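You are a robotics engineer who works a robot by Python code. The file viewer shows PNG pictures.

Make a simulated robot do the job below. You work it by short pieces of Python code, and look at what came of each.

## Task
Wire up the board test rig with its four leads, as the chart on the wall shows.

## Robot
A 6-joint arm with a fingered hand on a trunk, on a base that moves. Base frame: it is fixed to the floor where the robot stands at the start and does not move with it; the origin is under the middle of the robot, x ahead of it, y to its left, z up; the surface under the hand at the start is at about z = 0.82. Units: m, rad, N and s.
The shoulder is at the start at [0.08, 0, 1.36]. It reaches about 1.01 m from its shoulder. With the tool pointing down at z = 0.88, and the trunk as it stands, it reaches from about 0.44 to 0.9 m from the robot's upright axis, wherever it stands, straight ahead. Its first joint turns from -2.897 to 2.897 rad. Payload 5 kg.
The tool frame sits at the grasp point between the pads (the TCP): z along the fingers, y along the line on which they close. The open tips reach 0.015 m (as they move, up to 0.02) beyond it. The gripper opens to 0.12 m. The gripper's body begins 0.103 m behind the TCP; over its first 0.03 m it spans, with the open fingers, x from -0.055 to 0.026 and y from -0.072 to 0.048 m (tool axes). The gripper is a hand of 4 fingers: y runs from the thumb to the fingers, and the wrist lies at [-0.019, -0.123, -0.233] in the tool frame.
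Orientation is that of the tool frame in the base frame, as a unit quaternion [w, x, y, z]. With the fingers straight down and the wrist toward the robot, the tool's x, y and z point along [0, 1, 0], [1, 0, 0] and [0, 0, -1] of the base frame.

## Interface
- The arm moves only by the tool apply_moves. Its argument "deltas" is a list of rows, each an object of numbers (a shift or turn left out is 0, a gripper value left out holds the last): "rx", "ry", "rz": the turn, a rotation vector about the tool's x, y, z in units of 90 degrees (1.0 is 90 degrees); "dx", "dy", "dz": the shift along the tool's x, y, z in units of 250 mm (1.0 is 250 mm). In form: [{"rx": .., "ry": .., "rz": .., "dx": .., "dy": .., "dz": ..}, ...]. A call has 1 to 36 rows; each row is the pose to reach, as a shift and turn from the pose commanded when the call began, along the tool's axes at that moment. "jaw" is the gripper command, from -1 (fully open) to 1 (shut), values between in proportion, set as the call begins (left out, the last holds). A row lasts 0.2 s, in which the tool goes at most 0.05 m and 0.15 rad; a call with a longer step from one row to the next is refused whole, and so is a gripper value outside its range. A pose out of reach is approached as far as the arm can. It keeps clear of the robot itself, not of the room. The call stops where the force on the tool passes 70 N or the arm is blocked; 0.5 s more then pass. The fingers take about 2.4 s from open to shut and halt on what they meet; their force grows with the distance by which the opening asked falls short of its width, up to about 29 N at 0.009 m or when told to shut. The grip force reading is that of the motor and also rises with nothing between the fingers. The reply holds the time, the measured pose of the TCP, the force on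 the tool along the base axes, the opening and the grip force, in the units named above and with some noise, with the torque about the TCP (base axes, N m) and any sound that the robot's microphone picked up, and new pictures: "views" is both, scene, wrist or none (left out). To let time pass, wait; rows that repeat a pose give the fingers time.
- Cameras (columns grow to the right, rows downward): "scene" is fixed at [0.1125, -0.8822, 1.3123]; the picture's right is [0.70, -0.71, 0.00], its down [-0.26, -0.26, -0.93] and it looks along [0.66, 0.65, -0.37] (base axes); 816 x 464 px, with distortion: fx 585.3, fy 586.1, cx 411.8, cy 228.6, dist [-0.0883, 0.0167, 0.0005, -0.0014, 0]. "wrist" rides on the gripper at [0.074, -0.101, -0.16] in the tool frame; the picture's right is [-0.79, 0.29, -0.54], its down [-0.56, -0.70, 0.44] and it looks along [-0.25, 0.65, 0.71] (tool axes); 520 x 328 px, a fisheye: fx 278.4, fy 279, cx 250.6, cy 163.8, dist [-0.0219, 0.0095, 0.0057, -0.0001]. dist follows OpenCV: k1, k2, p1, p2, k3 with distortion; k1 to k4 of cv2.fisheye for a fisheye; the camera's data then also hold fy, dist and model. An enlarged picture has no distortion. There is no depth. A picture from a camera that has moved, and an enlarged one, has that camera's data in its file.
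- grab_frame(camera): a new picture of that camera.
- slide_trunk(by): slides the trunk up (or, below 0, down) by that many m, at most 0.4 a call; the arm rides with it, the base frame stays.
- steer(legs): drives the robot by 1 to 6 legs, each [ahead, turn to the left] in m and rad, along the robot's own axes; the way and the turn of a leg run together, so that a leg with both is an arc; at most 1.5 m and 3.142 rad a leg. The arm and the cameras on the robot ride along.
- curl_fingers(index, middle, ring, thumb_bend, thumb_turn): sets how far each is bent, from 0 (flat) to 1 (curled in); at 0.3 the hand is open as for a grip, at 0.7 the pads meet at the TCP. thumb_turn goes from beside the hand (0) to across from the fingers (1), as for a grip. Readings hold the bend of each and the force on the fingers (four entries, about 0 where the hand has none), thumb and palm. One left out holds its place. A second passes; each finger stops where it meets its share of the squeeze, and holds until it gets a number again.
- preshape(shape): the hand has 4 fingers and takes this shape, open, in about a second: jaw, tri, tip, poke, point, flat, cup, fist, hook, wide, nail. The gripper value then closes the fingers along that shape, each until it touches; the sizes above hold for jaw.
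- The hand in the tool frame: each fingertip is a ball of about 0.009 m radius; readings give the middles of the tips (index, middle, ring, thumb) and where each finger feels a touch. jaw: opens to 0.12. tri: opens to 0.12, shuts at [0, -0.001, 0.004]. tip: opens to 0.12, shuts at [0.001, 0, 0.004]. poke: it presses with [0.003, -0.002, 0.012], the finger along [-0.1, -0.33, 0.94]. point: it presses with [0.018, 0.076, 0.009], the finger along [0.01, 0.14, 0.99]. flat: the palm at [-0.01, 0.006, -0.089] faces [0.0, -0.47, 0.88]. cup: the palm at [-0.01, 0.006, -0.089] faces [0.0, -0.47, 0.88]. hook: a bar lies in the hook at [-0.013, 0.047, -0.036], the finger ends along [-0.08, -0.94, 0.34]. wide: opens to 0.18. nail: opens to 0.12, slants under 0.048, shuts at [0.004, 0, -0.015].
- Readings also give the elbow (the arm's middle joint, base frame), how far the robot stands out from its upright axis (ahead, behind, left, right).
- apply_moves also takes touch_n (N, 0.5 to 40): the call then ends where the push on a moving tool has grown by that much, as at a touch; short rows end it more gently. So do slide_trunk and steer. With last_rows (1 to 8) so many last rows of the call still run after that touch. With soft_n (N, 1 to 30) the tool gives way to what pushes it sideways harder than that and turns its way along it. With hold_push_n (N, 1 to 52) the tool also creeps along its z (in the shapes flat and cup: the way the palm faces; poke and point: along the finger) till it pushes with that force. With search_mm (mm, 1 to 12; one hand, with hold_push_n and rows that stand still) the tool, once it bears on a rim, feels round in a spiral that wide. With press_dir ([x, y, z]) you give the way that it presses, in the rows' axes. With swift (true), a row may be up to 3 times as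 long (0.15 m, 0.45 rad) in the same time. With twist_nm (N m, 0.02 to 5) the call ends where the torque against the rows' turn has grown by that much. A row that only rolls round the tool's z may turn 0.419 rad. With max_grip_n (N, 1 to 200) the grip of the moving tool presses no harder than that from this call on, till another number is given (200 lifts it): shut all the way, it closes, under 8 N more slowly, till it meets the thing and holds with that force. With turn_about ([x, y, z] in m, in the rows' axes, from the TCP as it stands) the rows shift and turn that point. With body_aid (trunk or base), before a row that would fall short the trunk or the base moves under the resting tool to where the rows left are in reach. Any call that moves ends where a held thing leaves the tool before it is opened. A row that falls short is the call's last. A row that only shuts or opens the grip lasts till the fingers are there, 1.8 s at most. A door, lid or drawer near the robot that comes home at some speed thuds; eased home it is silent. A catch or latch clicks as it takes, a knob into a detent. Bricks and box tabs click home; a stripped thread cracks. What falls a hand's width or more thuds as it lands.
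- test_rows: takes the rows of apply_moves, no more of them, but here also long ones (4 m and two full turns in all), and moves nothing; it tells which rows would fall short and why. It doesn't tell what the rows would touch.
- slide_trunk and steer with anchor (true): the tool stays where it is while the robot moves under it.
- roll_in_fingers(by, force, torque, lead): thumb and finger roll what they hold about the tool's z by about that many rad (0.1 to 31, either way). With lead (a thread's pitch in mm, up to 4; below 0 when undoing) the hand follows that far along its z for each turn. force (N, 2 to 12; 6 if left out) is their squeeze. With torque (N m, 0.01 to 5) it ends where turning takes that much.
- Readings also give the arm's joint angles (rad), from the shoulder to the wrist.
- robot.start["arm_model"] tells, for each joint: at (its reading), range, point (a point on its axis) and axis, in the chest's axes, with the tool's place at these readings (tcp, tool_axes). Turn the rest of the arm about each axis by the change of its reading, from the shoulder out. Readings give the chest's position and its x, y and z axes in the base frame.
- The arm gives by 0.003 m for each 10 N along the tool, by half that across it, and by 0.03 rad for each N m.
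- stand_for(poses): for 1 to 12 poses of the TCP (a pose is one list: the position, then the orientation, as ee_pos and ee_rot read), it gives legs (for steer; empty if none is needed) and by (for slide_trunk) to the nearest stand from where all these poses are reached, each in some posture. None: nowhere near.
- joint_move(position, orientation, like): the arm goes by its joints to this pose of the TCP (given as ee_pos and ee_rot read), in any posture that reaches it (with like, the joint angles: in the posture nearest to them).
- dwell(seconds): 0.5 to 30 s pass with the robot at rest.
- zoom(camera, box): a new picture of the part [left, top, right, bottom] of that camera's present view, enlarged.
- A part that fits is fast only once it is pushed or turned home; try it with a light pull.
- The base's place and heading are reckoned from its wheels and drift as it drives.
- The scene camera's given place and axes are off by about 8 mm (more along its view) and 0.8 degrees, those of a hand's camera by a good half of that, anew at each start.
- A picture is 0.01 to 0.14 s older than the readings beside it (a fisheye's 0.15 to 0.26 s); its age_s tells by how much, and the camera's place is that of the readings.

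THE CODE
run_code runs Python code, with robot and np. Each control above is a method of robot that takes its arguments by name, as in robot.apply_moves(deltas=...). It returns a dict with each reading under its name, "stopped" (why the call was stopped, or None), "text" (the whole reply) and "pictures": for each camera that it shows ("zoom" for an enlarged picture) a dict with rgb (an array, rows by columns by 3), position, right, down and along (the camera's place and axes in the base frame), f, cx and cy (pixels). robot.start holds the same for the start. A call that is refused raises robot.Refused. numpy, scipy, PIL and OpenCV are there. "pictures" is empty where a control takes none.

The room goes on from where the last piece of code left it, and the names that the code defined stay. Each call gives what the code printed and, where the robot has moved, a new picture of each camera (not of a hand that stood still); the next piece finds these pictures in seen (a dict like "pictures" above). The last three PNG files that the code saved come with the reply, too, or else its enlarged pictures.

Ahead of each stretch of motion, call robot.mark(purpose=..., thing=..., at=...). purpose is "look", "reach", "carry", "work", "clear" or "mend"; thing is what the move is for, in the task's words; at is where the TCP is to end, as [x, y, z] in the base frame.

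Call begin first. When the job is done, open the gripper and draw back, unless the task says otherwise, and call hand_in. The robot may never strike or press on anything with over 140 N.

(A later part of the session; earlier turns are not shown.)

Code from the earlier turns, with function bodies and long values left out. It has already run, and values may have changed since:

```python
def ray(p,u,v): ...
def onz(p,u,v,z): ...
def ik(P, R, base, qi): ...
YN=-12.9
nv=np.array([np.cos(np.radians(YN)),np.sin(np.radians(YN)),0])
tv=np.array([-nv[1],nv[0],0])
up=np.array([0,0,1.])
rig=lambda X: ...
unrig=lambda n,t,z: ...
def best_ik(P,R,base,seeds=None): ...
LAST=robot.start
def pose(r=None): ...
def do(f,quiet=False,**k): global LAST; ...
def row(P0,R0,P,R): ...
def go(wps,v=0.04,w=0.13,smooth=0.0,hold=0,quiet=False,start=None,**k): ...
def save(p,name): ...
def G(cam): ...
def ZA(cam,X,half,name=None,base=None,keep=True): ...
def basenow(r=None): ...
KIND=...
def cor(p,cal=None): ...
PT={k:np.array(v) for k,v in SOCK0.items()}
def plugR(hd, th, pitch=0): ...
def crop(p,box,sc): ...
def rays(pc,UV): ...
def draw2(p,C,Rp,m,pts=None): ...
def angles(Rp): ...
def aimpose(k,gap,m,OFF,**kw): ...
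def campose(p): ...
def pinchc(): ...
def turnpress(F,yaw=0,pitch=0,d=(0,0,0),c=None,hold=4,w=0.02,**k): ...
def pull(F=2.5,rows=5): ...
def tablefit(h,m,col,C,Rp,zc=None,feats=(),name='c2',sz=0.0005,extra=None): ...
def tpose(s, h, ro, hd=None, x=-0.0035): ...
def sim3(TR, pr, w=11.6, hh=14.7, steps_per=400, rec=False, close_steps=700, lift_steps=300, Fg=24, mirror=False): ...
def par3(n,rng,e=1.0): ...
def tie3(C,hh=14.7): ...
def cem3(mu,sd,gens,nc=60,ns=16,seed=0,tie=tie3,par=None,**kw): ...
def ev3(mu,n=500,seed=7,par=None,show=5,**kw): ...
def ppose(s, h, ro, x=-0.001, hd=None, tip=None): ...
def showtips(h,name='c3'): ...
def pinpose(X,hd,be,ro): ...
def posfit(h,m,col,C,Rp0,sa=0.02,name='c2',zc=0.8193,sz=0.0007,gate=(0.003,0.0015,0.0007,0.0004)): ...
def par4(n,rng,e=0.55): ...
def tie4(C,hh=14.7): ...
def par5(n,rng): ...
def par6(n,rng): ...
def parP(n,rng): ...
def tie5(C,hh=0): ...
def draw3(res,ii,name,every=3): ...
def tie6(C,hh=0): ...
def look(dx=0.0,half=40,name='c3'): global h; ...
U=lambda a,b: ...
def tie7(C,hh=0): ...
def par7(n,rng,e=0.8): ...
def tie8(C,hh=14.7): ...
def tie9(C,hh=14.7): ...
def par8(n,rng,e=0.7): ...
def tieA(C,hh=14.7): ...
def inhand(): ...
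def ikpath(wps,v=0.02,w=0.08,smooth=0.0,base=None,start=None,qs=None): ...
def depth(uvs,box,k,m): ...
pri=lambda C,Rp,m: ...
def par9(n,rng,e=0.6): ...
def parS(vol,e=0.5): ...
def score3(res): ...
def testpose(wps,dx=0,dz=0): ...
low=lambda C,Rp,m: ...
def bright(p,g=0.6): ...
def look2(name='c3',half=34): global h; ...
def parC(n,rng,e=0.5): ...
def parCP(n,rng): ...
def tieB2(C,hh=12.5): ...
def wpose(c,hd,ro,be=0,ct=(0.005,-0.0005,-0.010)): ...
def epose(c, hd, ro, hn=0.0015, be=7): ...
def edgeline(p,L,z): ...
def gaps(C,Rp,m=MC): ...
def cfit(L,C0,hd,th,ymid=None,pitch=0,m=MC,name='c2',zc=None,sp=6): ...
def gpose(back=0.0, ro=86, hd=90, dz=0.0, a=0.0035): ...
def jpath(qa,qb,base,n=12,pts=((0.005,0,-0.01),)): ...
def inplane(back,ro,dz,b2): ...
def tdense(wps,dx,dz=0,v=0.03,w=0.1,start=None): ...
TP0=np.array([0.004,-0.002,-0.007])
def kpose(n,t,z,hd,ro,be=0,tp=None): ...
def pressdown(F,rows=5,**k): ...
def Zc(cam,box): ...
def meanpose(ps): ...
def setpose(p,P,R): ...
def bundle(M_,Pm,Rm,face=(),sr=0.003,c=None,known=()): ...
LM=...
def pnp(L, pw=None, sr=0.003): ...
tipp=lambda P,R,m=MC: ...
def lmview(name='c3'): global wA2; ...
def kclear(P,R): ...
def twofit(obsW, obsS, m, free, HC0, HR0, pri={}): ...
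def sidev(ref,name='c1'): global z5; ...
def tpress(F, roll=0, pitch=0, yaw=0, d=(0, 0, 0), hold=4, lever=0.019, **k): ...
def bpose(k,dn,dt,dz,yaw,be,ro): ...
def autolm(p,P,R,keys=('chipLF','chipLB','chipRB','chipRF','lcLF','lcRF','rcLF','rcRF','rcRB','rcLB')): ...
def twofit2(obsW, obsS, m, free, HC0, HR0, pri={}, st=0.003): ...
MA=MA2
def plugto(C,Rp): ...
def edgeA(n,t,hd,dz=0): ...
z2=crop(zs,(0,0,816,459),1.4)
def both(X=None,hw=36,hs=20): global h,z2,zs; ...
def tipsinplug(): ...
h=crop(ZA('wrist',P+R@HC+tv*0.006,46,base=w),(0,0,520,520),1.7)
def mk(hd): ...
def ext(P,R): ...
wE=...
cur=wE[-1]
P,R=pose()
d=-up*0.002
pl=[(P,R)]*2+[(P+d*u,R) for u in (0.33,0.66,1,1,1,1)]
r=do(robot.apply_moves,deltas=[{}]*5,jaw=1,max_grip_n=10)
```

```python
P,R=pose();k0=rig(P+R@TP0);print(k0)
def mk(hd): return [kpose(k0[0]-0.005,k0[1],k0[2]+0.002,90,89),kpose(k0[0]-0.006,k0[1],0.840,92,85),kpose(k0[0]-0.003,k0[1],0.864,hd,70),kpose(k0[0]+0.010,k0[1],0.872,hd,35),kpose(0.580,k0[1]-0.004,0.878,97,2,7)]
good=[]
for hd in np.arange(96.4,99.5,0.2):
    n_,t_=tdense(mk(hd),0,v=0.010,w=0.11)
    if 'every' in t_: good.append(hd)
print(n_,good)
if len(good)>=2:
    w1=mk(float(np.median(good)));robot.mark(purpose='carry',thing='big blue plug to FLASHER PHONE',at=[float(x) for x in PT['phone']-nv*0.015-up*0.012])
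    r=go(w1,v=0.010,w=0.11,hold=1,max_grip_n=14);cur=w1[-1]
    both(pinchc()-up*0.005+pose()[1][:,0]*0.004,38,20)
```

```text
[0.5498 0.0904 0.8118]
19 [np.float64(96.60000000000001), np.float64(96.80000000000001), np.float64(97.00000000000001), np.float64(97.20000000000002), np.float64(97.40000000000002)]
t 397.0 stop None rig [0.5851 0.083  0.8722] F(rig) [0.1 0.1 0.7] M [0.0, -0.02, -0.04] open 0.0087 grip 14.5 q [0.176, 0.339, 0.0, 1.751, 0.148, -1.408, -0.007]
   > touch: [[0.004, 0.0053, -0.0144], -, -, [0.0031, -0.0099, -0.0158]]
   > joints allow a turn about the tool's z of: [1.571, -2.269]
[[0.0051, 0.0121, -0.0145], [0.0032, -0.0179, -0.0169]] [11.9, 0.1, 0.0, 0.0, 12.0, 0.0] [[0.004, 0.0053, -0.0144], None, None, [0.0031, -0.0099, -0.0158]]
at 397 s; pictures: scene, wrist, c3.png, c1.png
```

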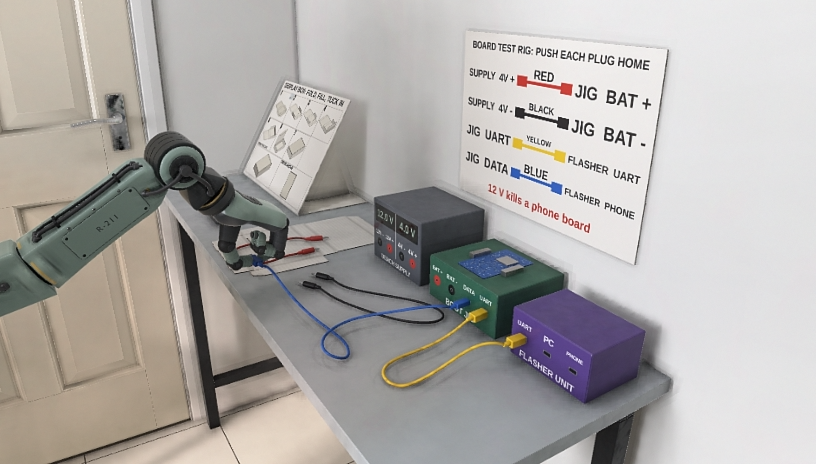

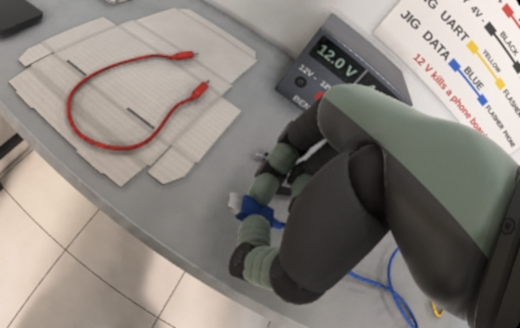

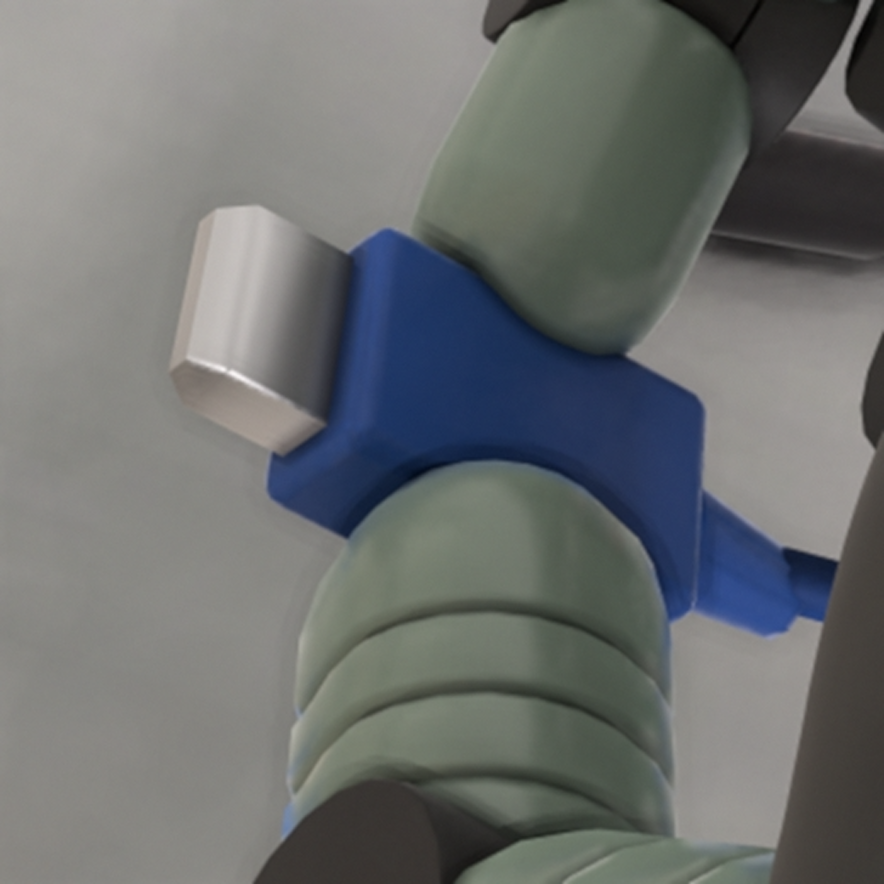

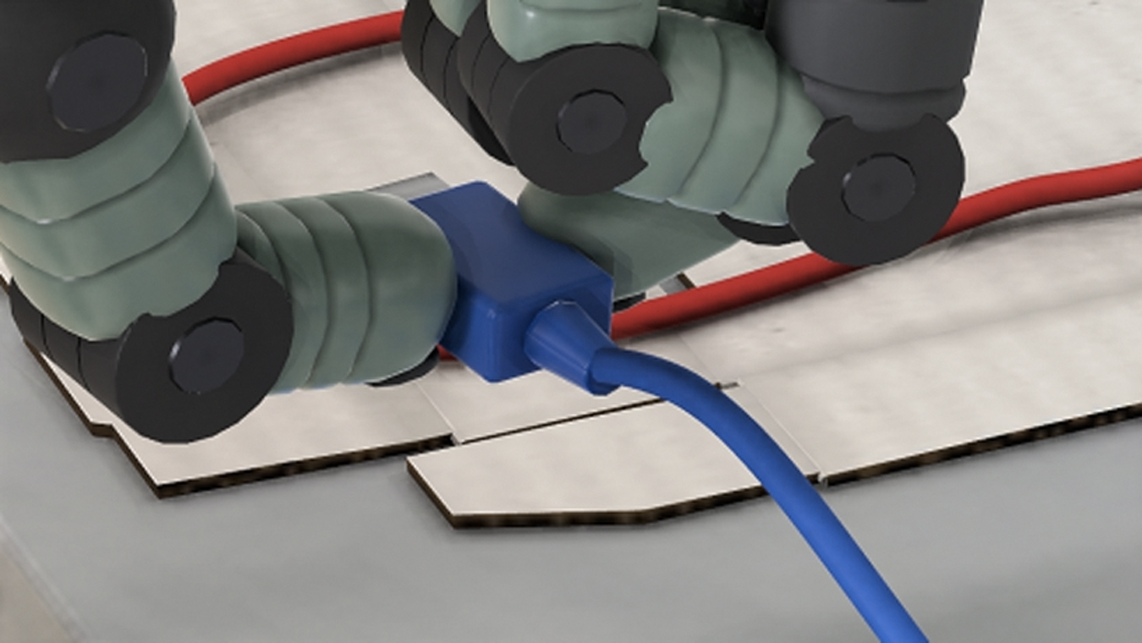

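```python
Pw,Rw=campose(h);P,R=pose()
LW=[('c',(1,1,-1),(389,231),0.0002),('c',(1,-1,-1),(356,447),0.0005),('c',(1,-1,1),(270,491),0.0002),('c',(-1,1,-1),(701,402),0.0002),('c',(-1,-1,-1),(691,610),0.0003),
 ('sh',(1,-1),(260,206),0.0002),('sh',(-1,1),(183,407),0.0002),('tip',(-1,1),(170,374),0.0002),('tip',(1,1),(200,221),0.0003),('tip',(1,-1),(216,209),0.0003),('sh',(-1,-1),(228,370),0.0002),('tip',(-1,-1),(186,360),0.0002),('root',(-1,-1),(326,425),0.0003),('root',(-1,1),(282,456),0.0003)]
LS=[('c',(1,1,-1),(485,183),0.0004),('c',(-1,1,-1),(609,276),0.0004),('c',(-1,-1,-1),(492,311),0.0004),('c',(-1,-1,1),(492,380),0.0004),('boot',1,(606,371),0.0005)]
HC,HR,_,shf=twofit2([(h,Pw,Rw,LW)],[(z2,P,R,LS)],MA,[],np.array([0.003,-0.002,-0.012]),Rw.T@plugR(YN+100,-88,5),st=0.0015)
inhand();print(angles(R@HR),rig(P+R@HC));tipsinplug()
save(draw2(h,Pw+Rw@HC,Rw@HR,MA),'c3');save(draw2(z2,P+shf+R@HC,R@HR,MA),'c1')
b=basenow()
for bx in (0.05,0.10,0.14,0.18,0.22):
    b2=(bx,b[1],b[2],b[3]);out=[]
    for gap,pit in ((0.03,15),(0.003,0),(-0.011,0)):
        Pt,Rt=aimpose('phone',gap,MA,np.zeros(3),flat=-90,pitch=pit);q,e=best_ik(Pt,Rt,b2);out.append((q.round(2),round(e,4)))
    print(bx,out)
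print(LAST['stands out'])
```

```text
{} sd [0.36 0.56 0.8 ] [0.8 0.6 0.4] shift [-1.2 -0.2 -1.1] res [-0.5 -0.5 -0.3 -1.4 -0.4  0.7  0.3  0.2 -0.8 -0.4  0.1 -0.4  0.2 -0.3 -0.3 -0.4  0.4  0.4  0.7 -0.1 -0.7  1.2  0.3 -0.4  0.6  0.6  0.8  0.4 -0.3
 -0.   0.6  0.3  0.5 -0.2 -0.5 -0.  -0.1 -0.4 -0.8  0.1 -0.7]
HC [  2.6  -0.8 -10.6] in-hand yaw(left) 6.7 lean -1.7 alpha 96.8
yaw(rig) 104.3 pitch 8.5 left side up -3.7 [0.5837 0.0841 0.883 ]
ball [ 1.1 12.6 -5.4] touch [ 0.8  5.8 -4.5]
ball [  2.8 -17.5  -4.1] touch [ 1.7 -9.5 -4. ]
0.05 [(array([ 0.68,  0.88,  0.  ,  0.66, -0.68, -1.14,  1.5 ]), np.float64(0.0)), (array([ 0.64,  1.12,  0.  ,  0.21, -0.8 , -1.14,  1.53]), np.float64(0.035)), (array([ 0.64,  1.12,  0.  ,  0.21, -0.79, -1.12,  1.53]), np.float64(0.0447))]
0.1 [(array([ 0.73,  0.71,  0.  ,  0.97, -0.63, -1.23,  1.36]), np.float64(0.0)), (array([ 0.68,  1.11,  0.  ,  0.21, -0.8 , -1.16,  1.5 ]), np.float64(0.0052)), (array([ 0.67,  1.12,  0.  ,  0.21, -0.8 , -1.15,  1.51]), np.float64(0.0147))]
0.14 [(array([ 0.78,  0.62,  0.  ,  1.15, -0.6 , -1.27,  1.27]), np.float64(0.0)), (array([ 0.71,  0.88,  0.  ,  0.7 , -0.73, -1.33,  1.29]), np.float64(0.0)), (array([ 0.7 ,  0.95,  0.  ,  0.55, -0.75, -1.28,  1.35]), np.float64(0.0))]
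0.18 [(array([ 0.82,  0.54,  0.  ,  1.29, -0.56, -1.3 ,  1.2 ]), np.float64(0.0)), (array([ 0.75,  0.75,  0.  ,  0.94, -0.71, -1.39,  1.18]), np.float64(0.0)), (array([ 0.74,  0.8 ,  0.  ,  0.85, -0.72, -1.37,  1.21]), np.float64(0.0))]
0.22 [(array([ 0.88,  0.47,  0.  ,  1.41, -0.53, -1.31,  1.13]), np.float64(0.0)), (array([ 0.8 ,  0.65,  0.  ,  1.12, -0.69, -1.43,  1.09]), np.float64(0.0)), (array([ 0.79,  0.69,  0.  ,  1.05, -0.69, -1.41,  1.12]), np.float64(0.0))]
[0.758, 0.296, 0.338, 0.338]
at 397 s; pictures: c3.png, c1.png
```

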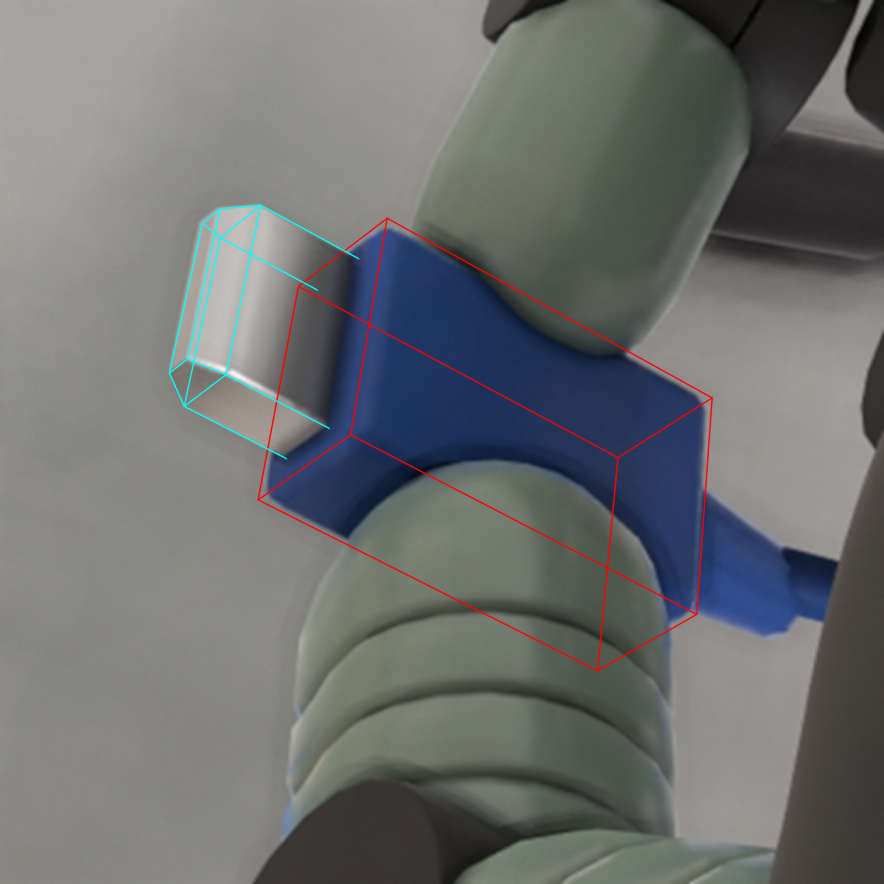

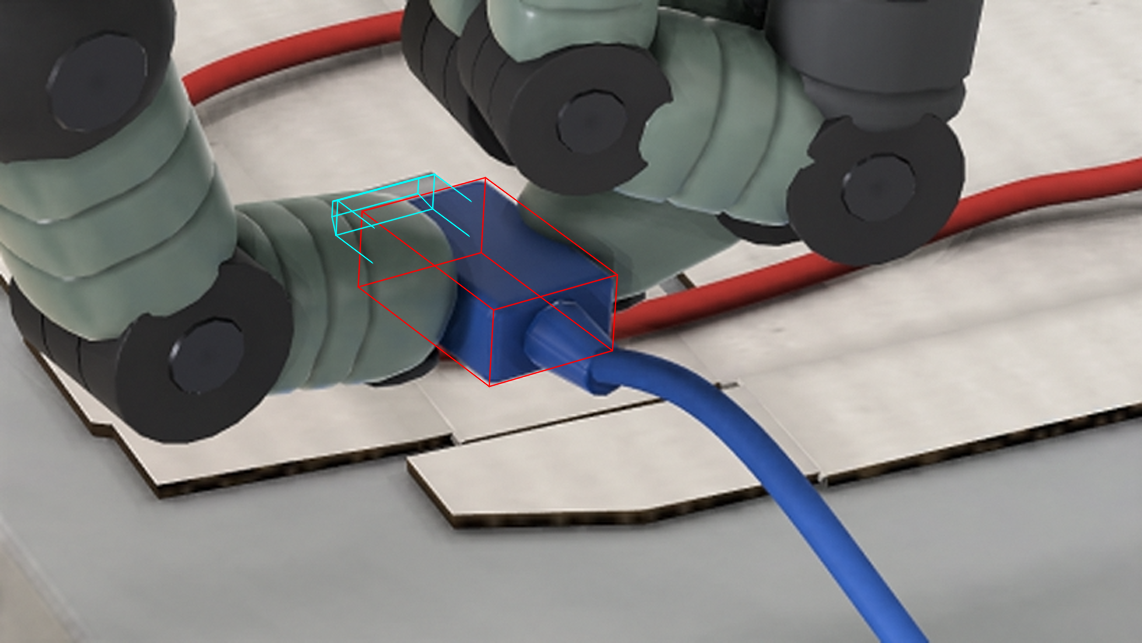

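```python
b=basenow();P,R=pose()
w1=[kpose(0.625,-0.04,0.925,68,3,5),kpose(0.655,-0.25,0.925,22,5,6)]
e,Q=ikpath(w1,v=0.03,w=0.12,smooth=1.5);print(tdense(w1,0,v=0.03,w=0.12))
b2=(0.15,b[1],b[2],b[3]);q,e=ik(*w1[-1],b2,Q[-1]);print(q.round(2),e)
Pt,Rt=aimpose('phone',0.040,MA,np.zeros(3),flat=-90,pitch=16);print(rig(Pt))
w2=[(Pt-nv*0.03+up*0.025+tv*0.02,Rt),(Pt,Rt)]
e,Q2=ikpath(w2+[aimpose('phone',0.01,MA,np.zeros(3),flat=-90),aimpose('phone',-0.012,MA,np.zeros(3),flat=-90)],v=0.02,w=0.1,base=b2,start=w1[-1],qs=q)
print(KIND['phone'],rig(PT['phone']),rig(PT['fpc']),rig(PT['fuart']),[k for k in LM],[k for k in PT])
```

```text
rows 14 maxerr 0.0000 qmin [ 0.18  0.34  0.    1.36 -0.53 -1.48  0.03] qmax [ 0.45  0.64  0.    1.76  0.12 -1.42  0.9 ] maxstep 0.08 elbow low z,n [0.962 0.149]
(14, 'every row is in reach')
[ 0.74  0.17  0.    2.14 -0.36 -1.64  0.55] 6.486438295613015e-11
[ 0.7782 -0.42    0.8403]
rows 17 maxerr 0.0000 qmin [ 0.71  0.18  0.    0.63 -0.74 -1.63  0.58] qmax [ 0.8   0.91  0.    2.11 -0.37 -1.3   1.31] maxstep 0.17 elbow low z,n [0.938 0.32 ]
(0.0138, 0.0062) [ 0.8393 -0.4183  0.8572] [ 0.8394 -0.3703  0.8573] [ 0.8394 -0.3222  0.8573] ['chipLF', 'chipLB', 'chipRB', 'chipRF', 'lcLF', 'lcRF', 'rcLF', 'rcRF', 'rcRB', 'rcLB', 'jigRF', 'y1LR', 'y1RR', 'y1LF', 'y1RF'] ['s12m', 's12p', 's4m', 's4p', 'batp', 'batm', 'data', 'juart', 'fuart', 'fpc', 'phone', 'r1boot', 'r1tip', 'k1tip', 'k2tip']
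at 397 s; pictures: scene, wrist
```

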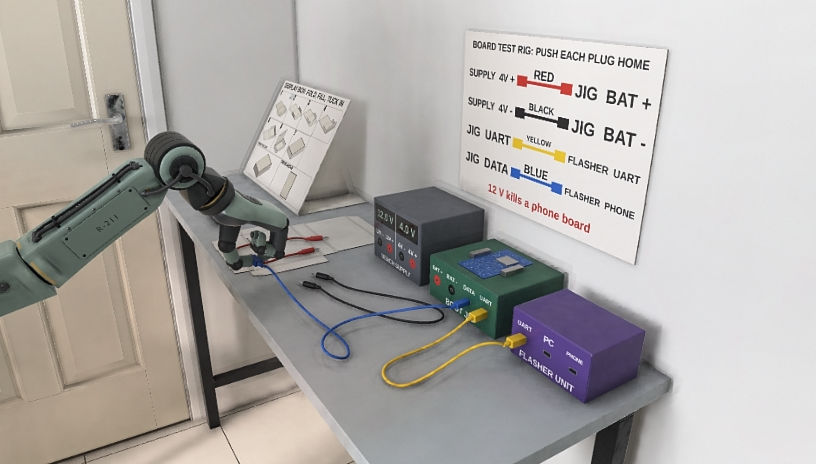

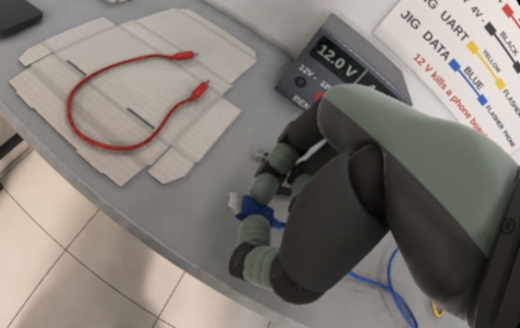

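```python
s=G('scene');zF=ZA('scene',unrig(0.85,-0.37,0.865),62,base=s);save(crop(zF,(0,0,816,459),1.6),'c2')
r=go(w1,v=0.03,w=0.12,smooth=1.5);cur=w1[-1]
print(r['finger forces'],r['fingertips'][::3])
```

```text
t 400.4 stop None rig [ 0.6505 -0.2521  0.9165] F(rig) [ 0.4 -0.   0.3] M [0.0, -0.02, 0.0] open 0.0092 grip 13.9 q [0.447, 0.641, 0.0, 1.361, -0.534, -1.478, 0.902]
   > touch: [[0.0036, 0.0063, -0.0123], -, -, [0.0044, -0.0096, -0.0166]]
   > joints allow a turn about the tool's z of: [1.047, -2.443]
[12.7, 0.1, 0.0, 0.0, 12.7, 0.1] [[0.0051, 0.0121, -0.0139], [0.0032, -0.0179, -0.0169]]
at 400 s; pictures: scene, wrist, c2.png
```

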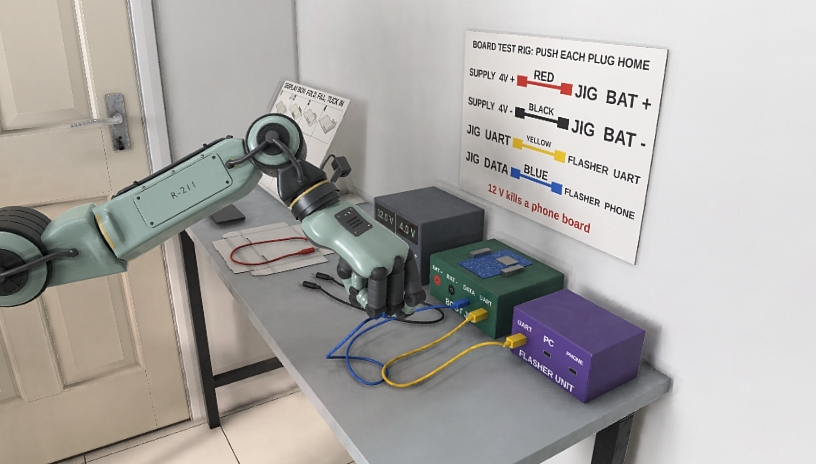

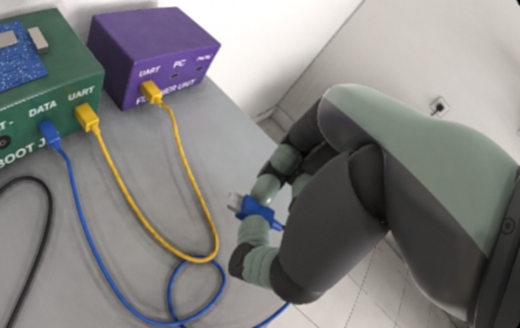

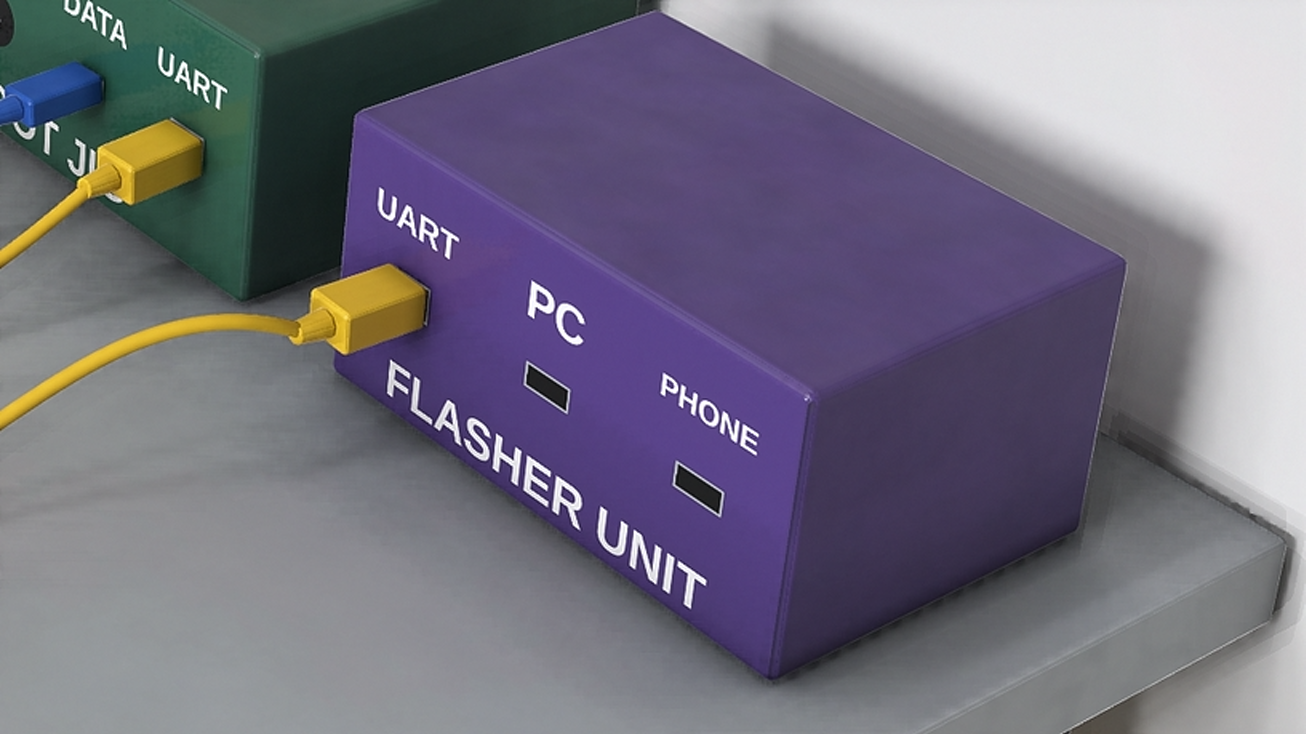

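```python
r=do(robot.steer,legs=[[0.256,0]],anchor=True);print(basenow(),r['finger forces'])
w=G('wrist');wF1=crop(ZA('wrist',unrig(0.845,-0.365,0.865),58,base=w),(0,0,520,520),2.2);save(wF1,'c3')
```

```text
t 406.0 stop None rig [ 0.6465 -0.2514  0.9163] F(rig) [ 0.7  0.1 -0.3] M [-0.02, -0.01, -0.02] open 0.0092 grip 14.1 q [0.738, 0.164, 0.0, 2.138, -0.367, -1.641, 0.553]
   > touch: [[0.0032, 0.0065, -0.0131], -, -, [0.0041, -0.0089, -0.0161]]
(0.1441, 0.0012, np.float64(0.0027999926827010873), 1.3321) [12.5, 0.0, 0.0, 0.0, 12.6, 0.0]
at 406 s; pictures: scene, wrist, c3.png
```

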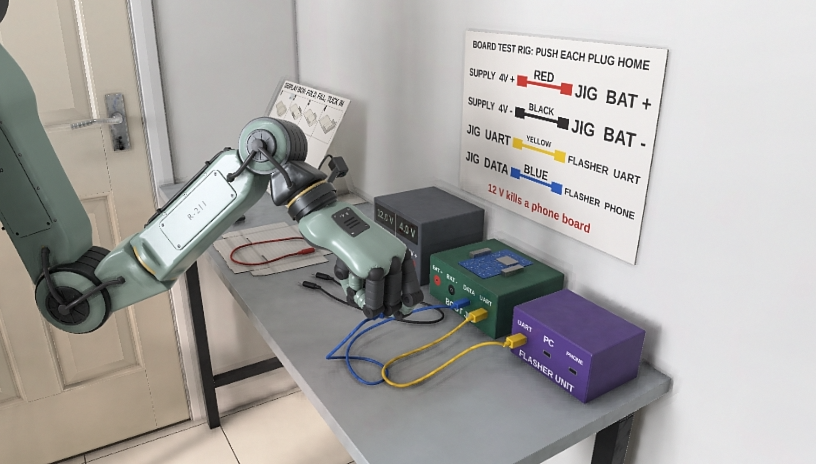

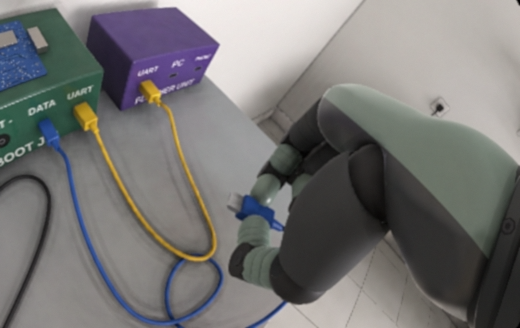

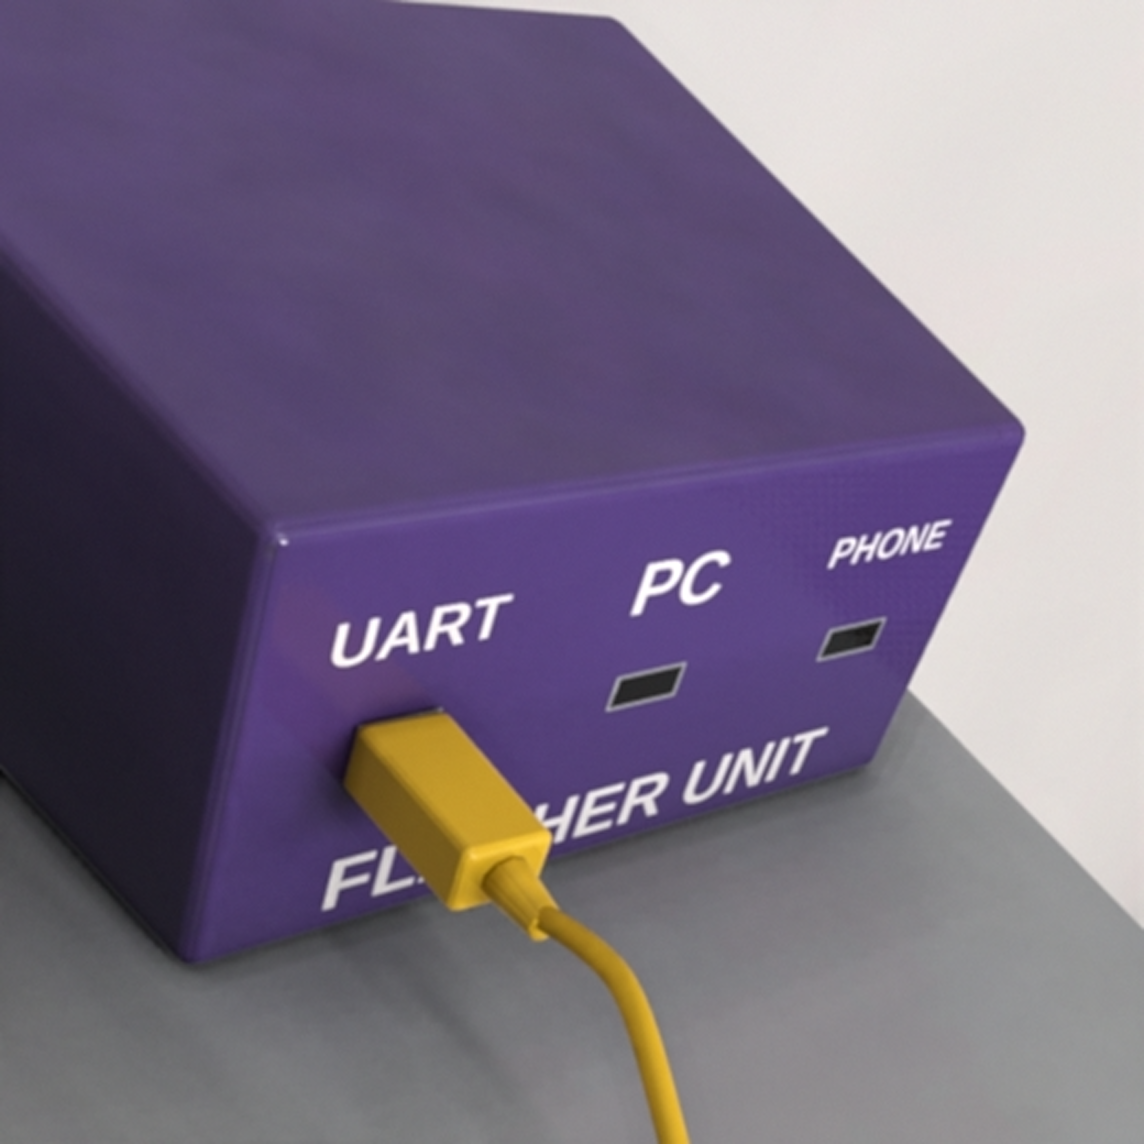

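```python
zF2=crop(zF,(0,0,816,459),1.6)
def onn(p,u,v,n=None):
    o,d=ray(cor(p),u,v);n=rig(PT['phone'])[0] if n is None else n;return o+d*(n-o@nv)/(d@nv)
for k,uv in dict(phTL=(677,461),phTR=(724,491),phBR=(720,517),phBL=(673,485),pcTL=(527,361),pcTR=(571,390),pcBR=(568,415),pcBL=(524,384),flE=(756,454),flP=(661,395),flU=(380,187),flT=(706,584)).items():
    LM[k]=onn(zF2,*uv);print(k,rig(LM[k]))
for k,uv in dict(flLF=(357,113),flRF=(812,396),flRB=(1125,261),flLB=(656,12)).items():
    LM[k]=onz(cor(zF2),*uv,0.8961-0.0005);print(k,rig(LM[k]))
L=[('phTL',wF1,(831,629)),('phTR',wF1,(886,616)),('phBR',wF1,(873,649)),('phBL',wF1,(817,662)),('pcTL',wF1,(619,677)),('pcTR',wF1,(687,662)),('pcBR',wF1,(675,696)),('pcBL',wF1,(606,712)),('flU',wF1,(339,627)),('flT',wF1,(829,728)),('flRB',wF1,(617,17)),('flRF',wF1,(1024,430))]
Pb,Rb_=pnp(L)
print(rig(Pb)-rig(pose()[0]))
```

```text
phTL [ 0.8393 -0.4114  0.8606]
phTR [ 0.8393 -0.4255  0.861 ]
phBR [ 0.8393 -0.4254  0.8538]
phBL [ 0.8393 -0.4112  0.8539]
pcTL [ 0.8393 -0.3632  0.8606]
pcTR [ 0.8393 -0.3778  0.8607]
pcBR [ 0.8393 -0.3778  0.8537]
pcBL [ 0.8393 -0.3631  0.854 ]
flE [ 0.8393 -0.4328  0.8752]
flP [ 0.8393 -0.4045  0.8745]
flU [ 0.8393 -0.3088  0.8815]
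flT [ 0.8393 -0.4241  0.8346]
flLF [ 0.8421 -0.2956  0.8956]
flRF [ 0.8418 -0.4433  0.8956]
flRB [ 0.9485 -0.444   0.8956]
flLB [ 0.9486 -0.2962  0.8956]
off(rig) mm [ 0.   -6.07 -0.87] rot [ 0.12  0.24 -0.03] sd [0.44 0.54 0.73] res [ 0.6  0.6  1.6 -0.2 -0.1 -1.   0.4 -1.  -1.3  1.   0.1  0.1 -0.8  0.1 -0.8 -0.5  1.5 -1.1  1.1  2.5 -0.2 -0.3 -2.2 -0.5]
[ 0.0012 -0.0072  0.0003]
at 406 s; pictures: none, as the robot has not moved
```

```python
OFF=unrig(0.0005,-0.0063,-0.0005)
Pt,Rt=aimpose('phone',0.036,MA,OFF,flat=-90,pitch=17)
w2=[(Pt-nv*0.035+up*0.03+tv*0.03,Rt),(Pt,Rt)]
print(tdense(w2,0,v=0.025,w=0.1))
r=go(w2,v=0.025,w=0.1,smooth=1.2,hold=2);cur=w2[-1];print(r['finger forces'])
w=G('wrist');P,R=pose()
wF2=crop(ZA('wrist',unrig(0.835,-0.405,0.868)-OFF,52,base=w),(0,0,520,520),2.2);save(wF2,'c2')
h=crop(ZA('wrist',P+R@(HC+HR[:,0]*0.004),38,base=w),(0,0,520,520),1.7);Pw,Rw=campose(h);save(draw2(h,Pw+Rw@HC,Rw@HR,MA),'c3')
s=G('scene');zs=ZA('scene',P+OFF+R@HC+nv*0.015,38,base=s);z2=crop(zs,(0,0,816,459),1.6);save(draw2(z2,P+OFF+R@HC,R@HR,MA),'c1')
```

```text
(11, 'every row is in reach')
t 408.6 stop None rig [ 0.7816 -0.4145  0.8406] F(rig) [ 0.5 -0.5  0.2] M [-0.01, 0.03, -0.01] open 0.0085 grip 13.6 q [0.787, 0.571, 0.0, 1.227, -0.574, -1.271, 1.264]
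   > mean force: [0.53, -0.19, -0.29]
   > touch: [[0.0016, 0.0066, -0.0126], -, -, [0.0034, -0.0096, -0.016]]
   > joints allow a turn about the tool's z of: [0.873, -2.443]
[12.7, 0.1, 0.1, 0.0, 12.7, 0.1]
at 409 s; pictures: scene, wrist, c2.png, c3.png, c1.png
```

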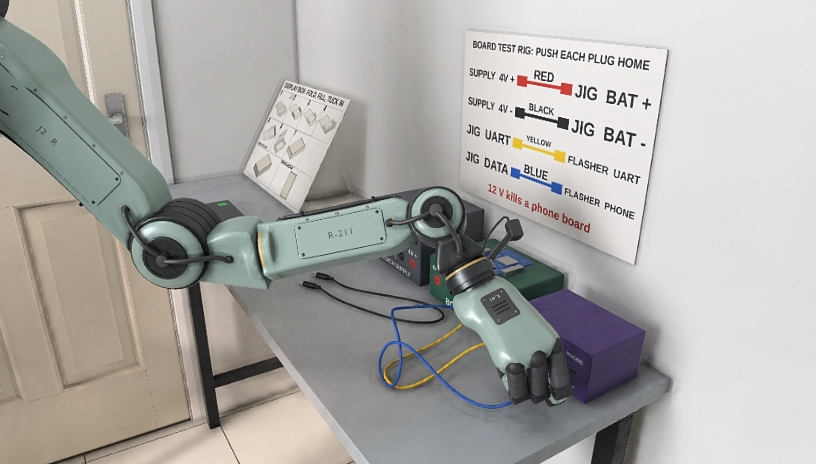

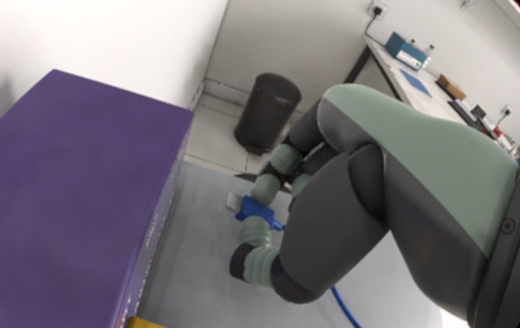

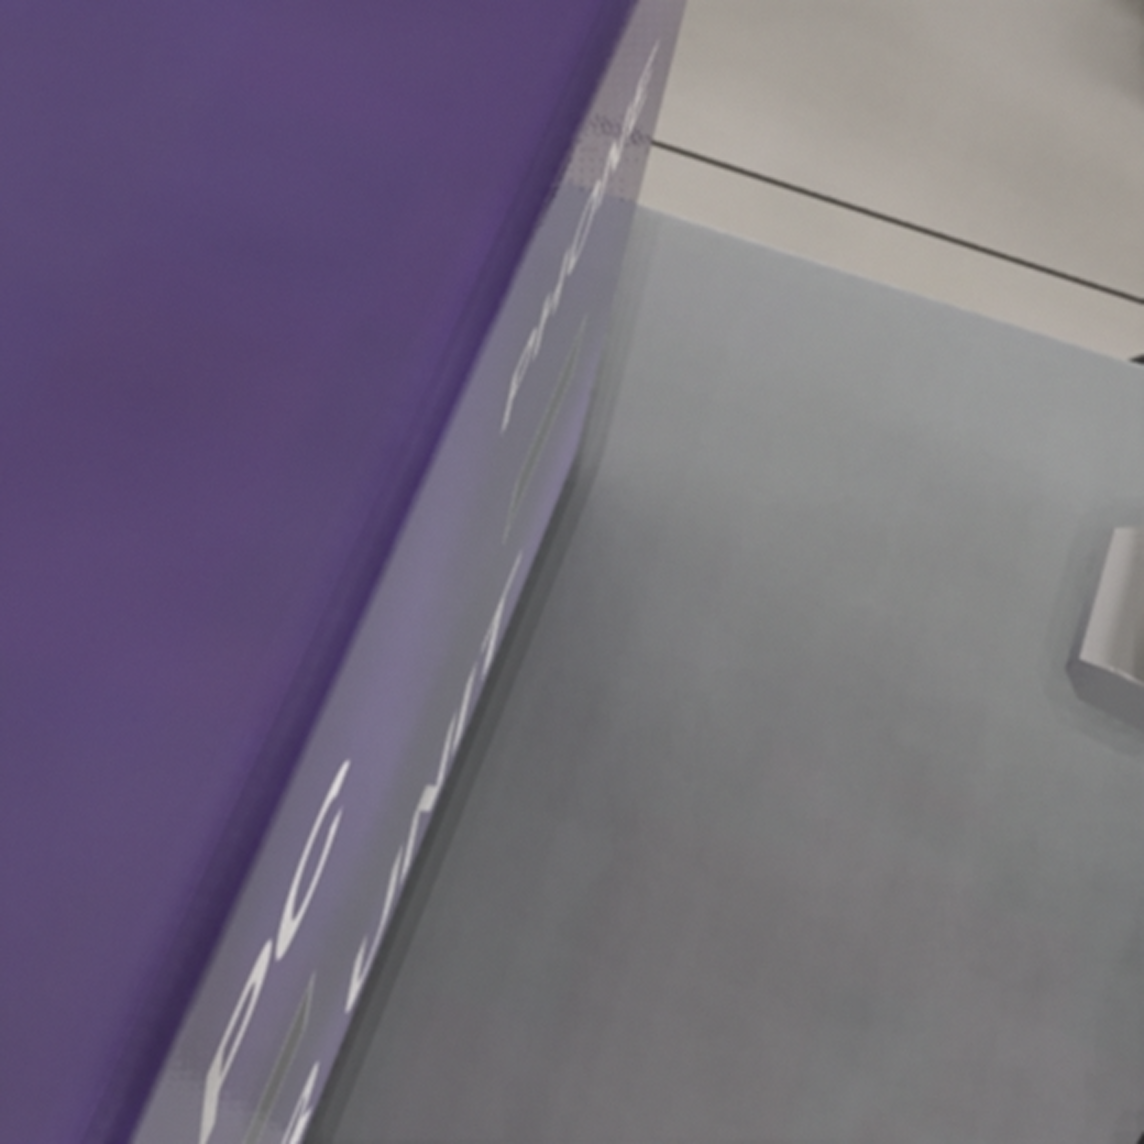

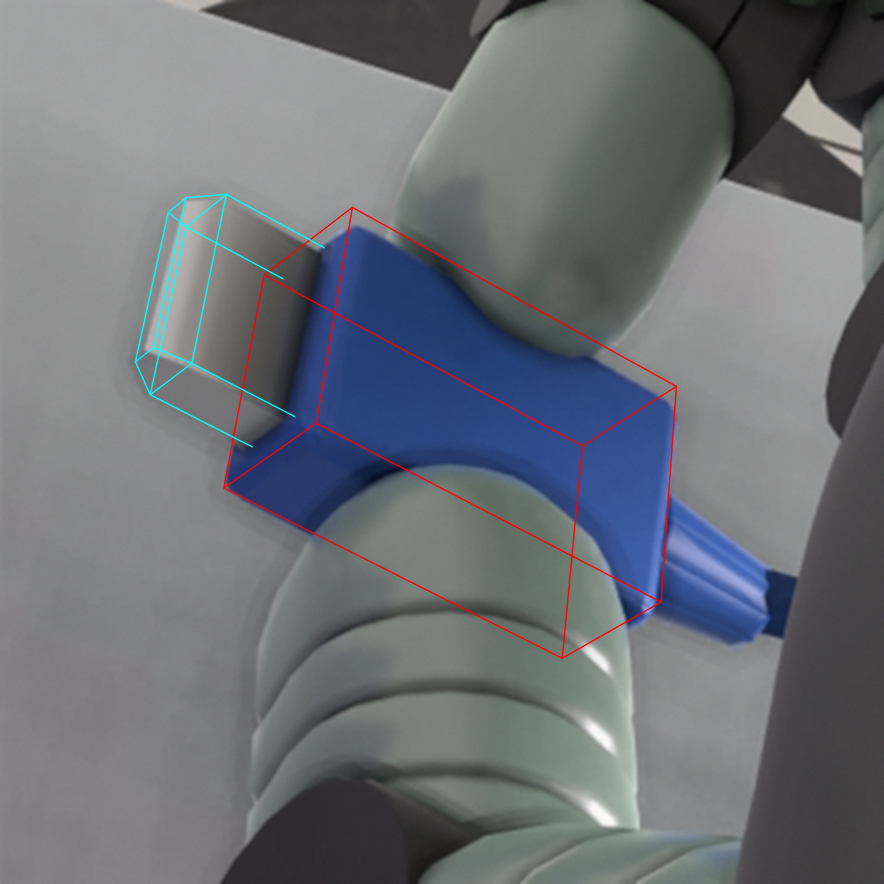

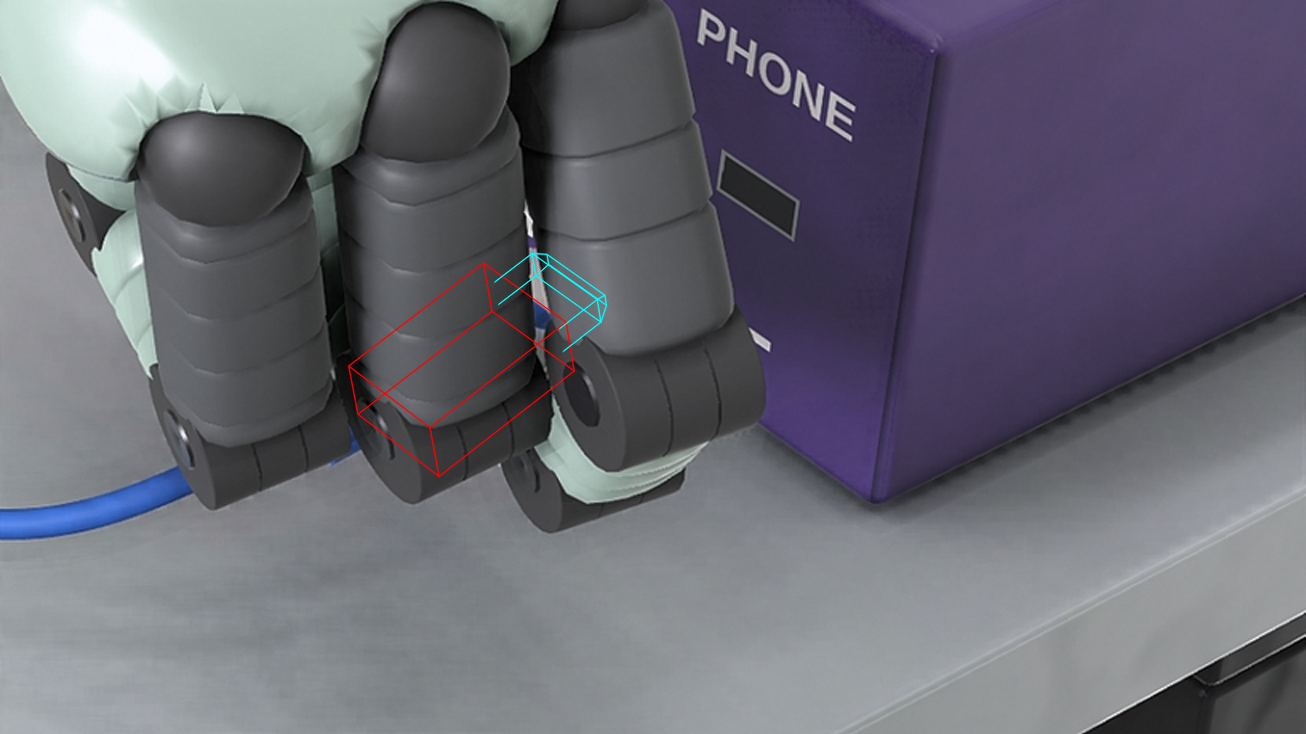

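```python
save(h,'c3')
wa=crop(Zc('wrist',[25,40,205,220]),(0,0,520,520),2.2);save(wa,'c1')
wb=crop(Zc('wrist',[90,228,190,328]),(0,0,520,520),2.0);save(wb,'c2')
```

```text
at 409 s; pictures: c3.png, c1.png, c2.png
```

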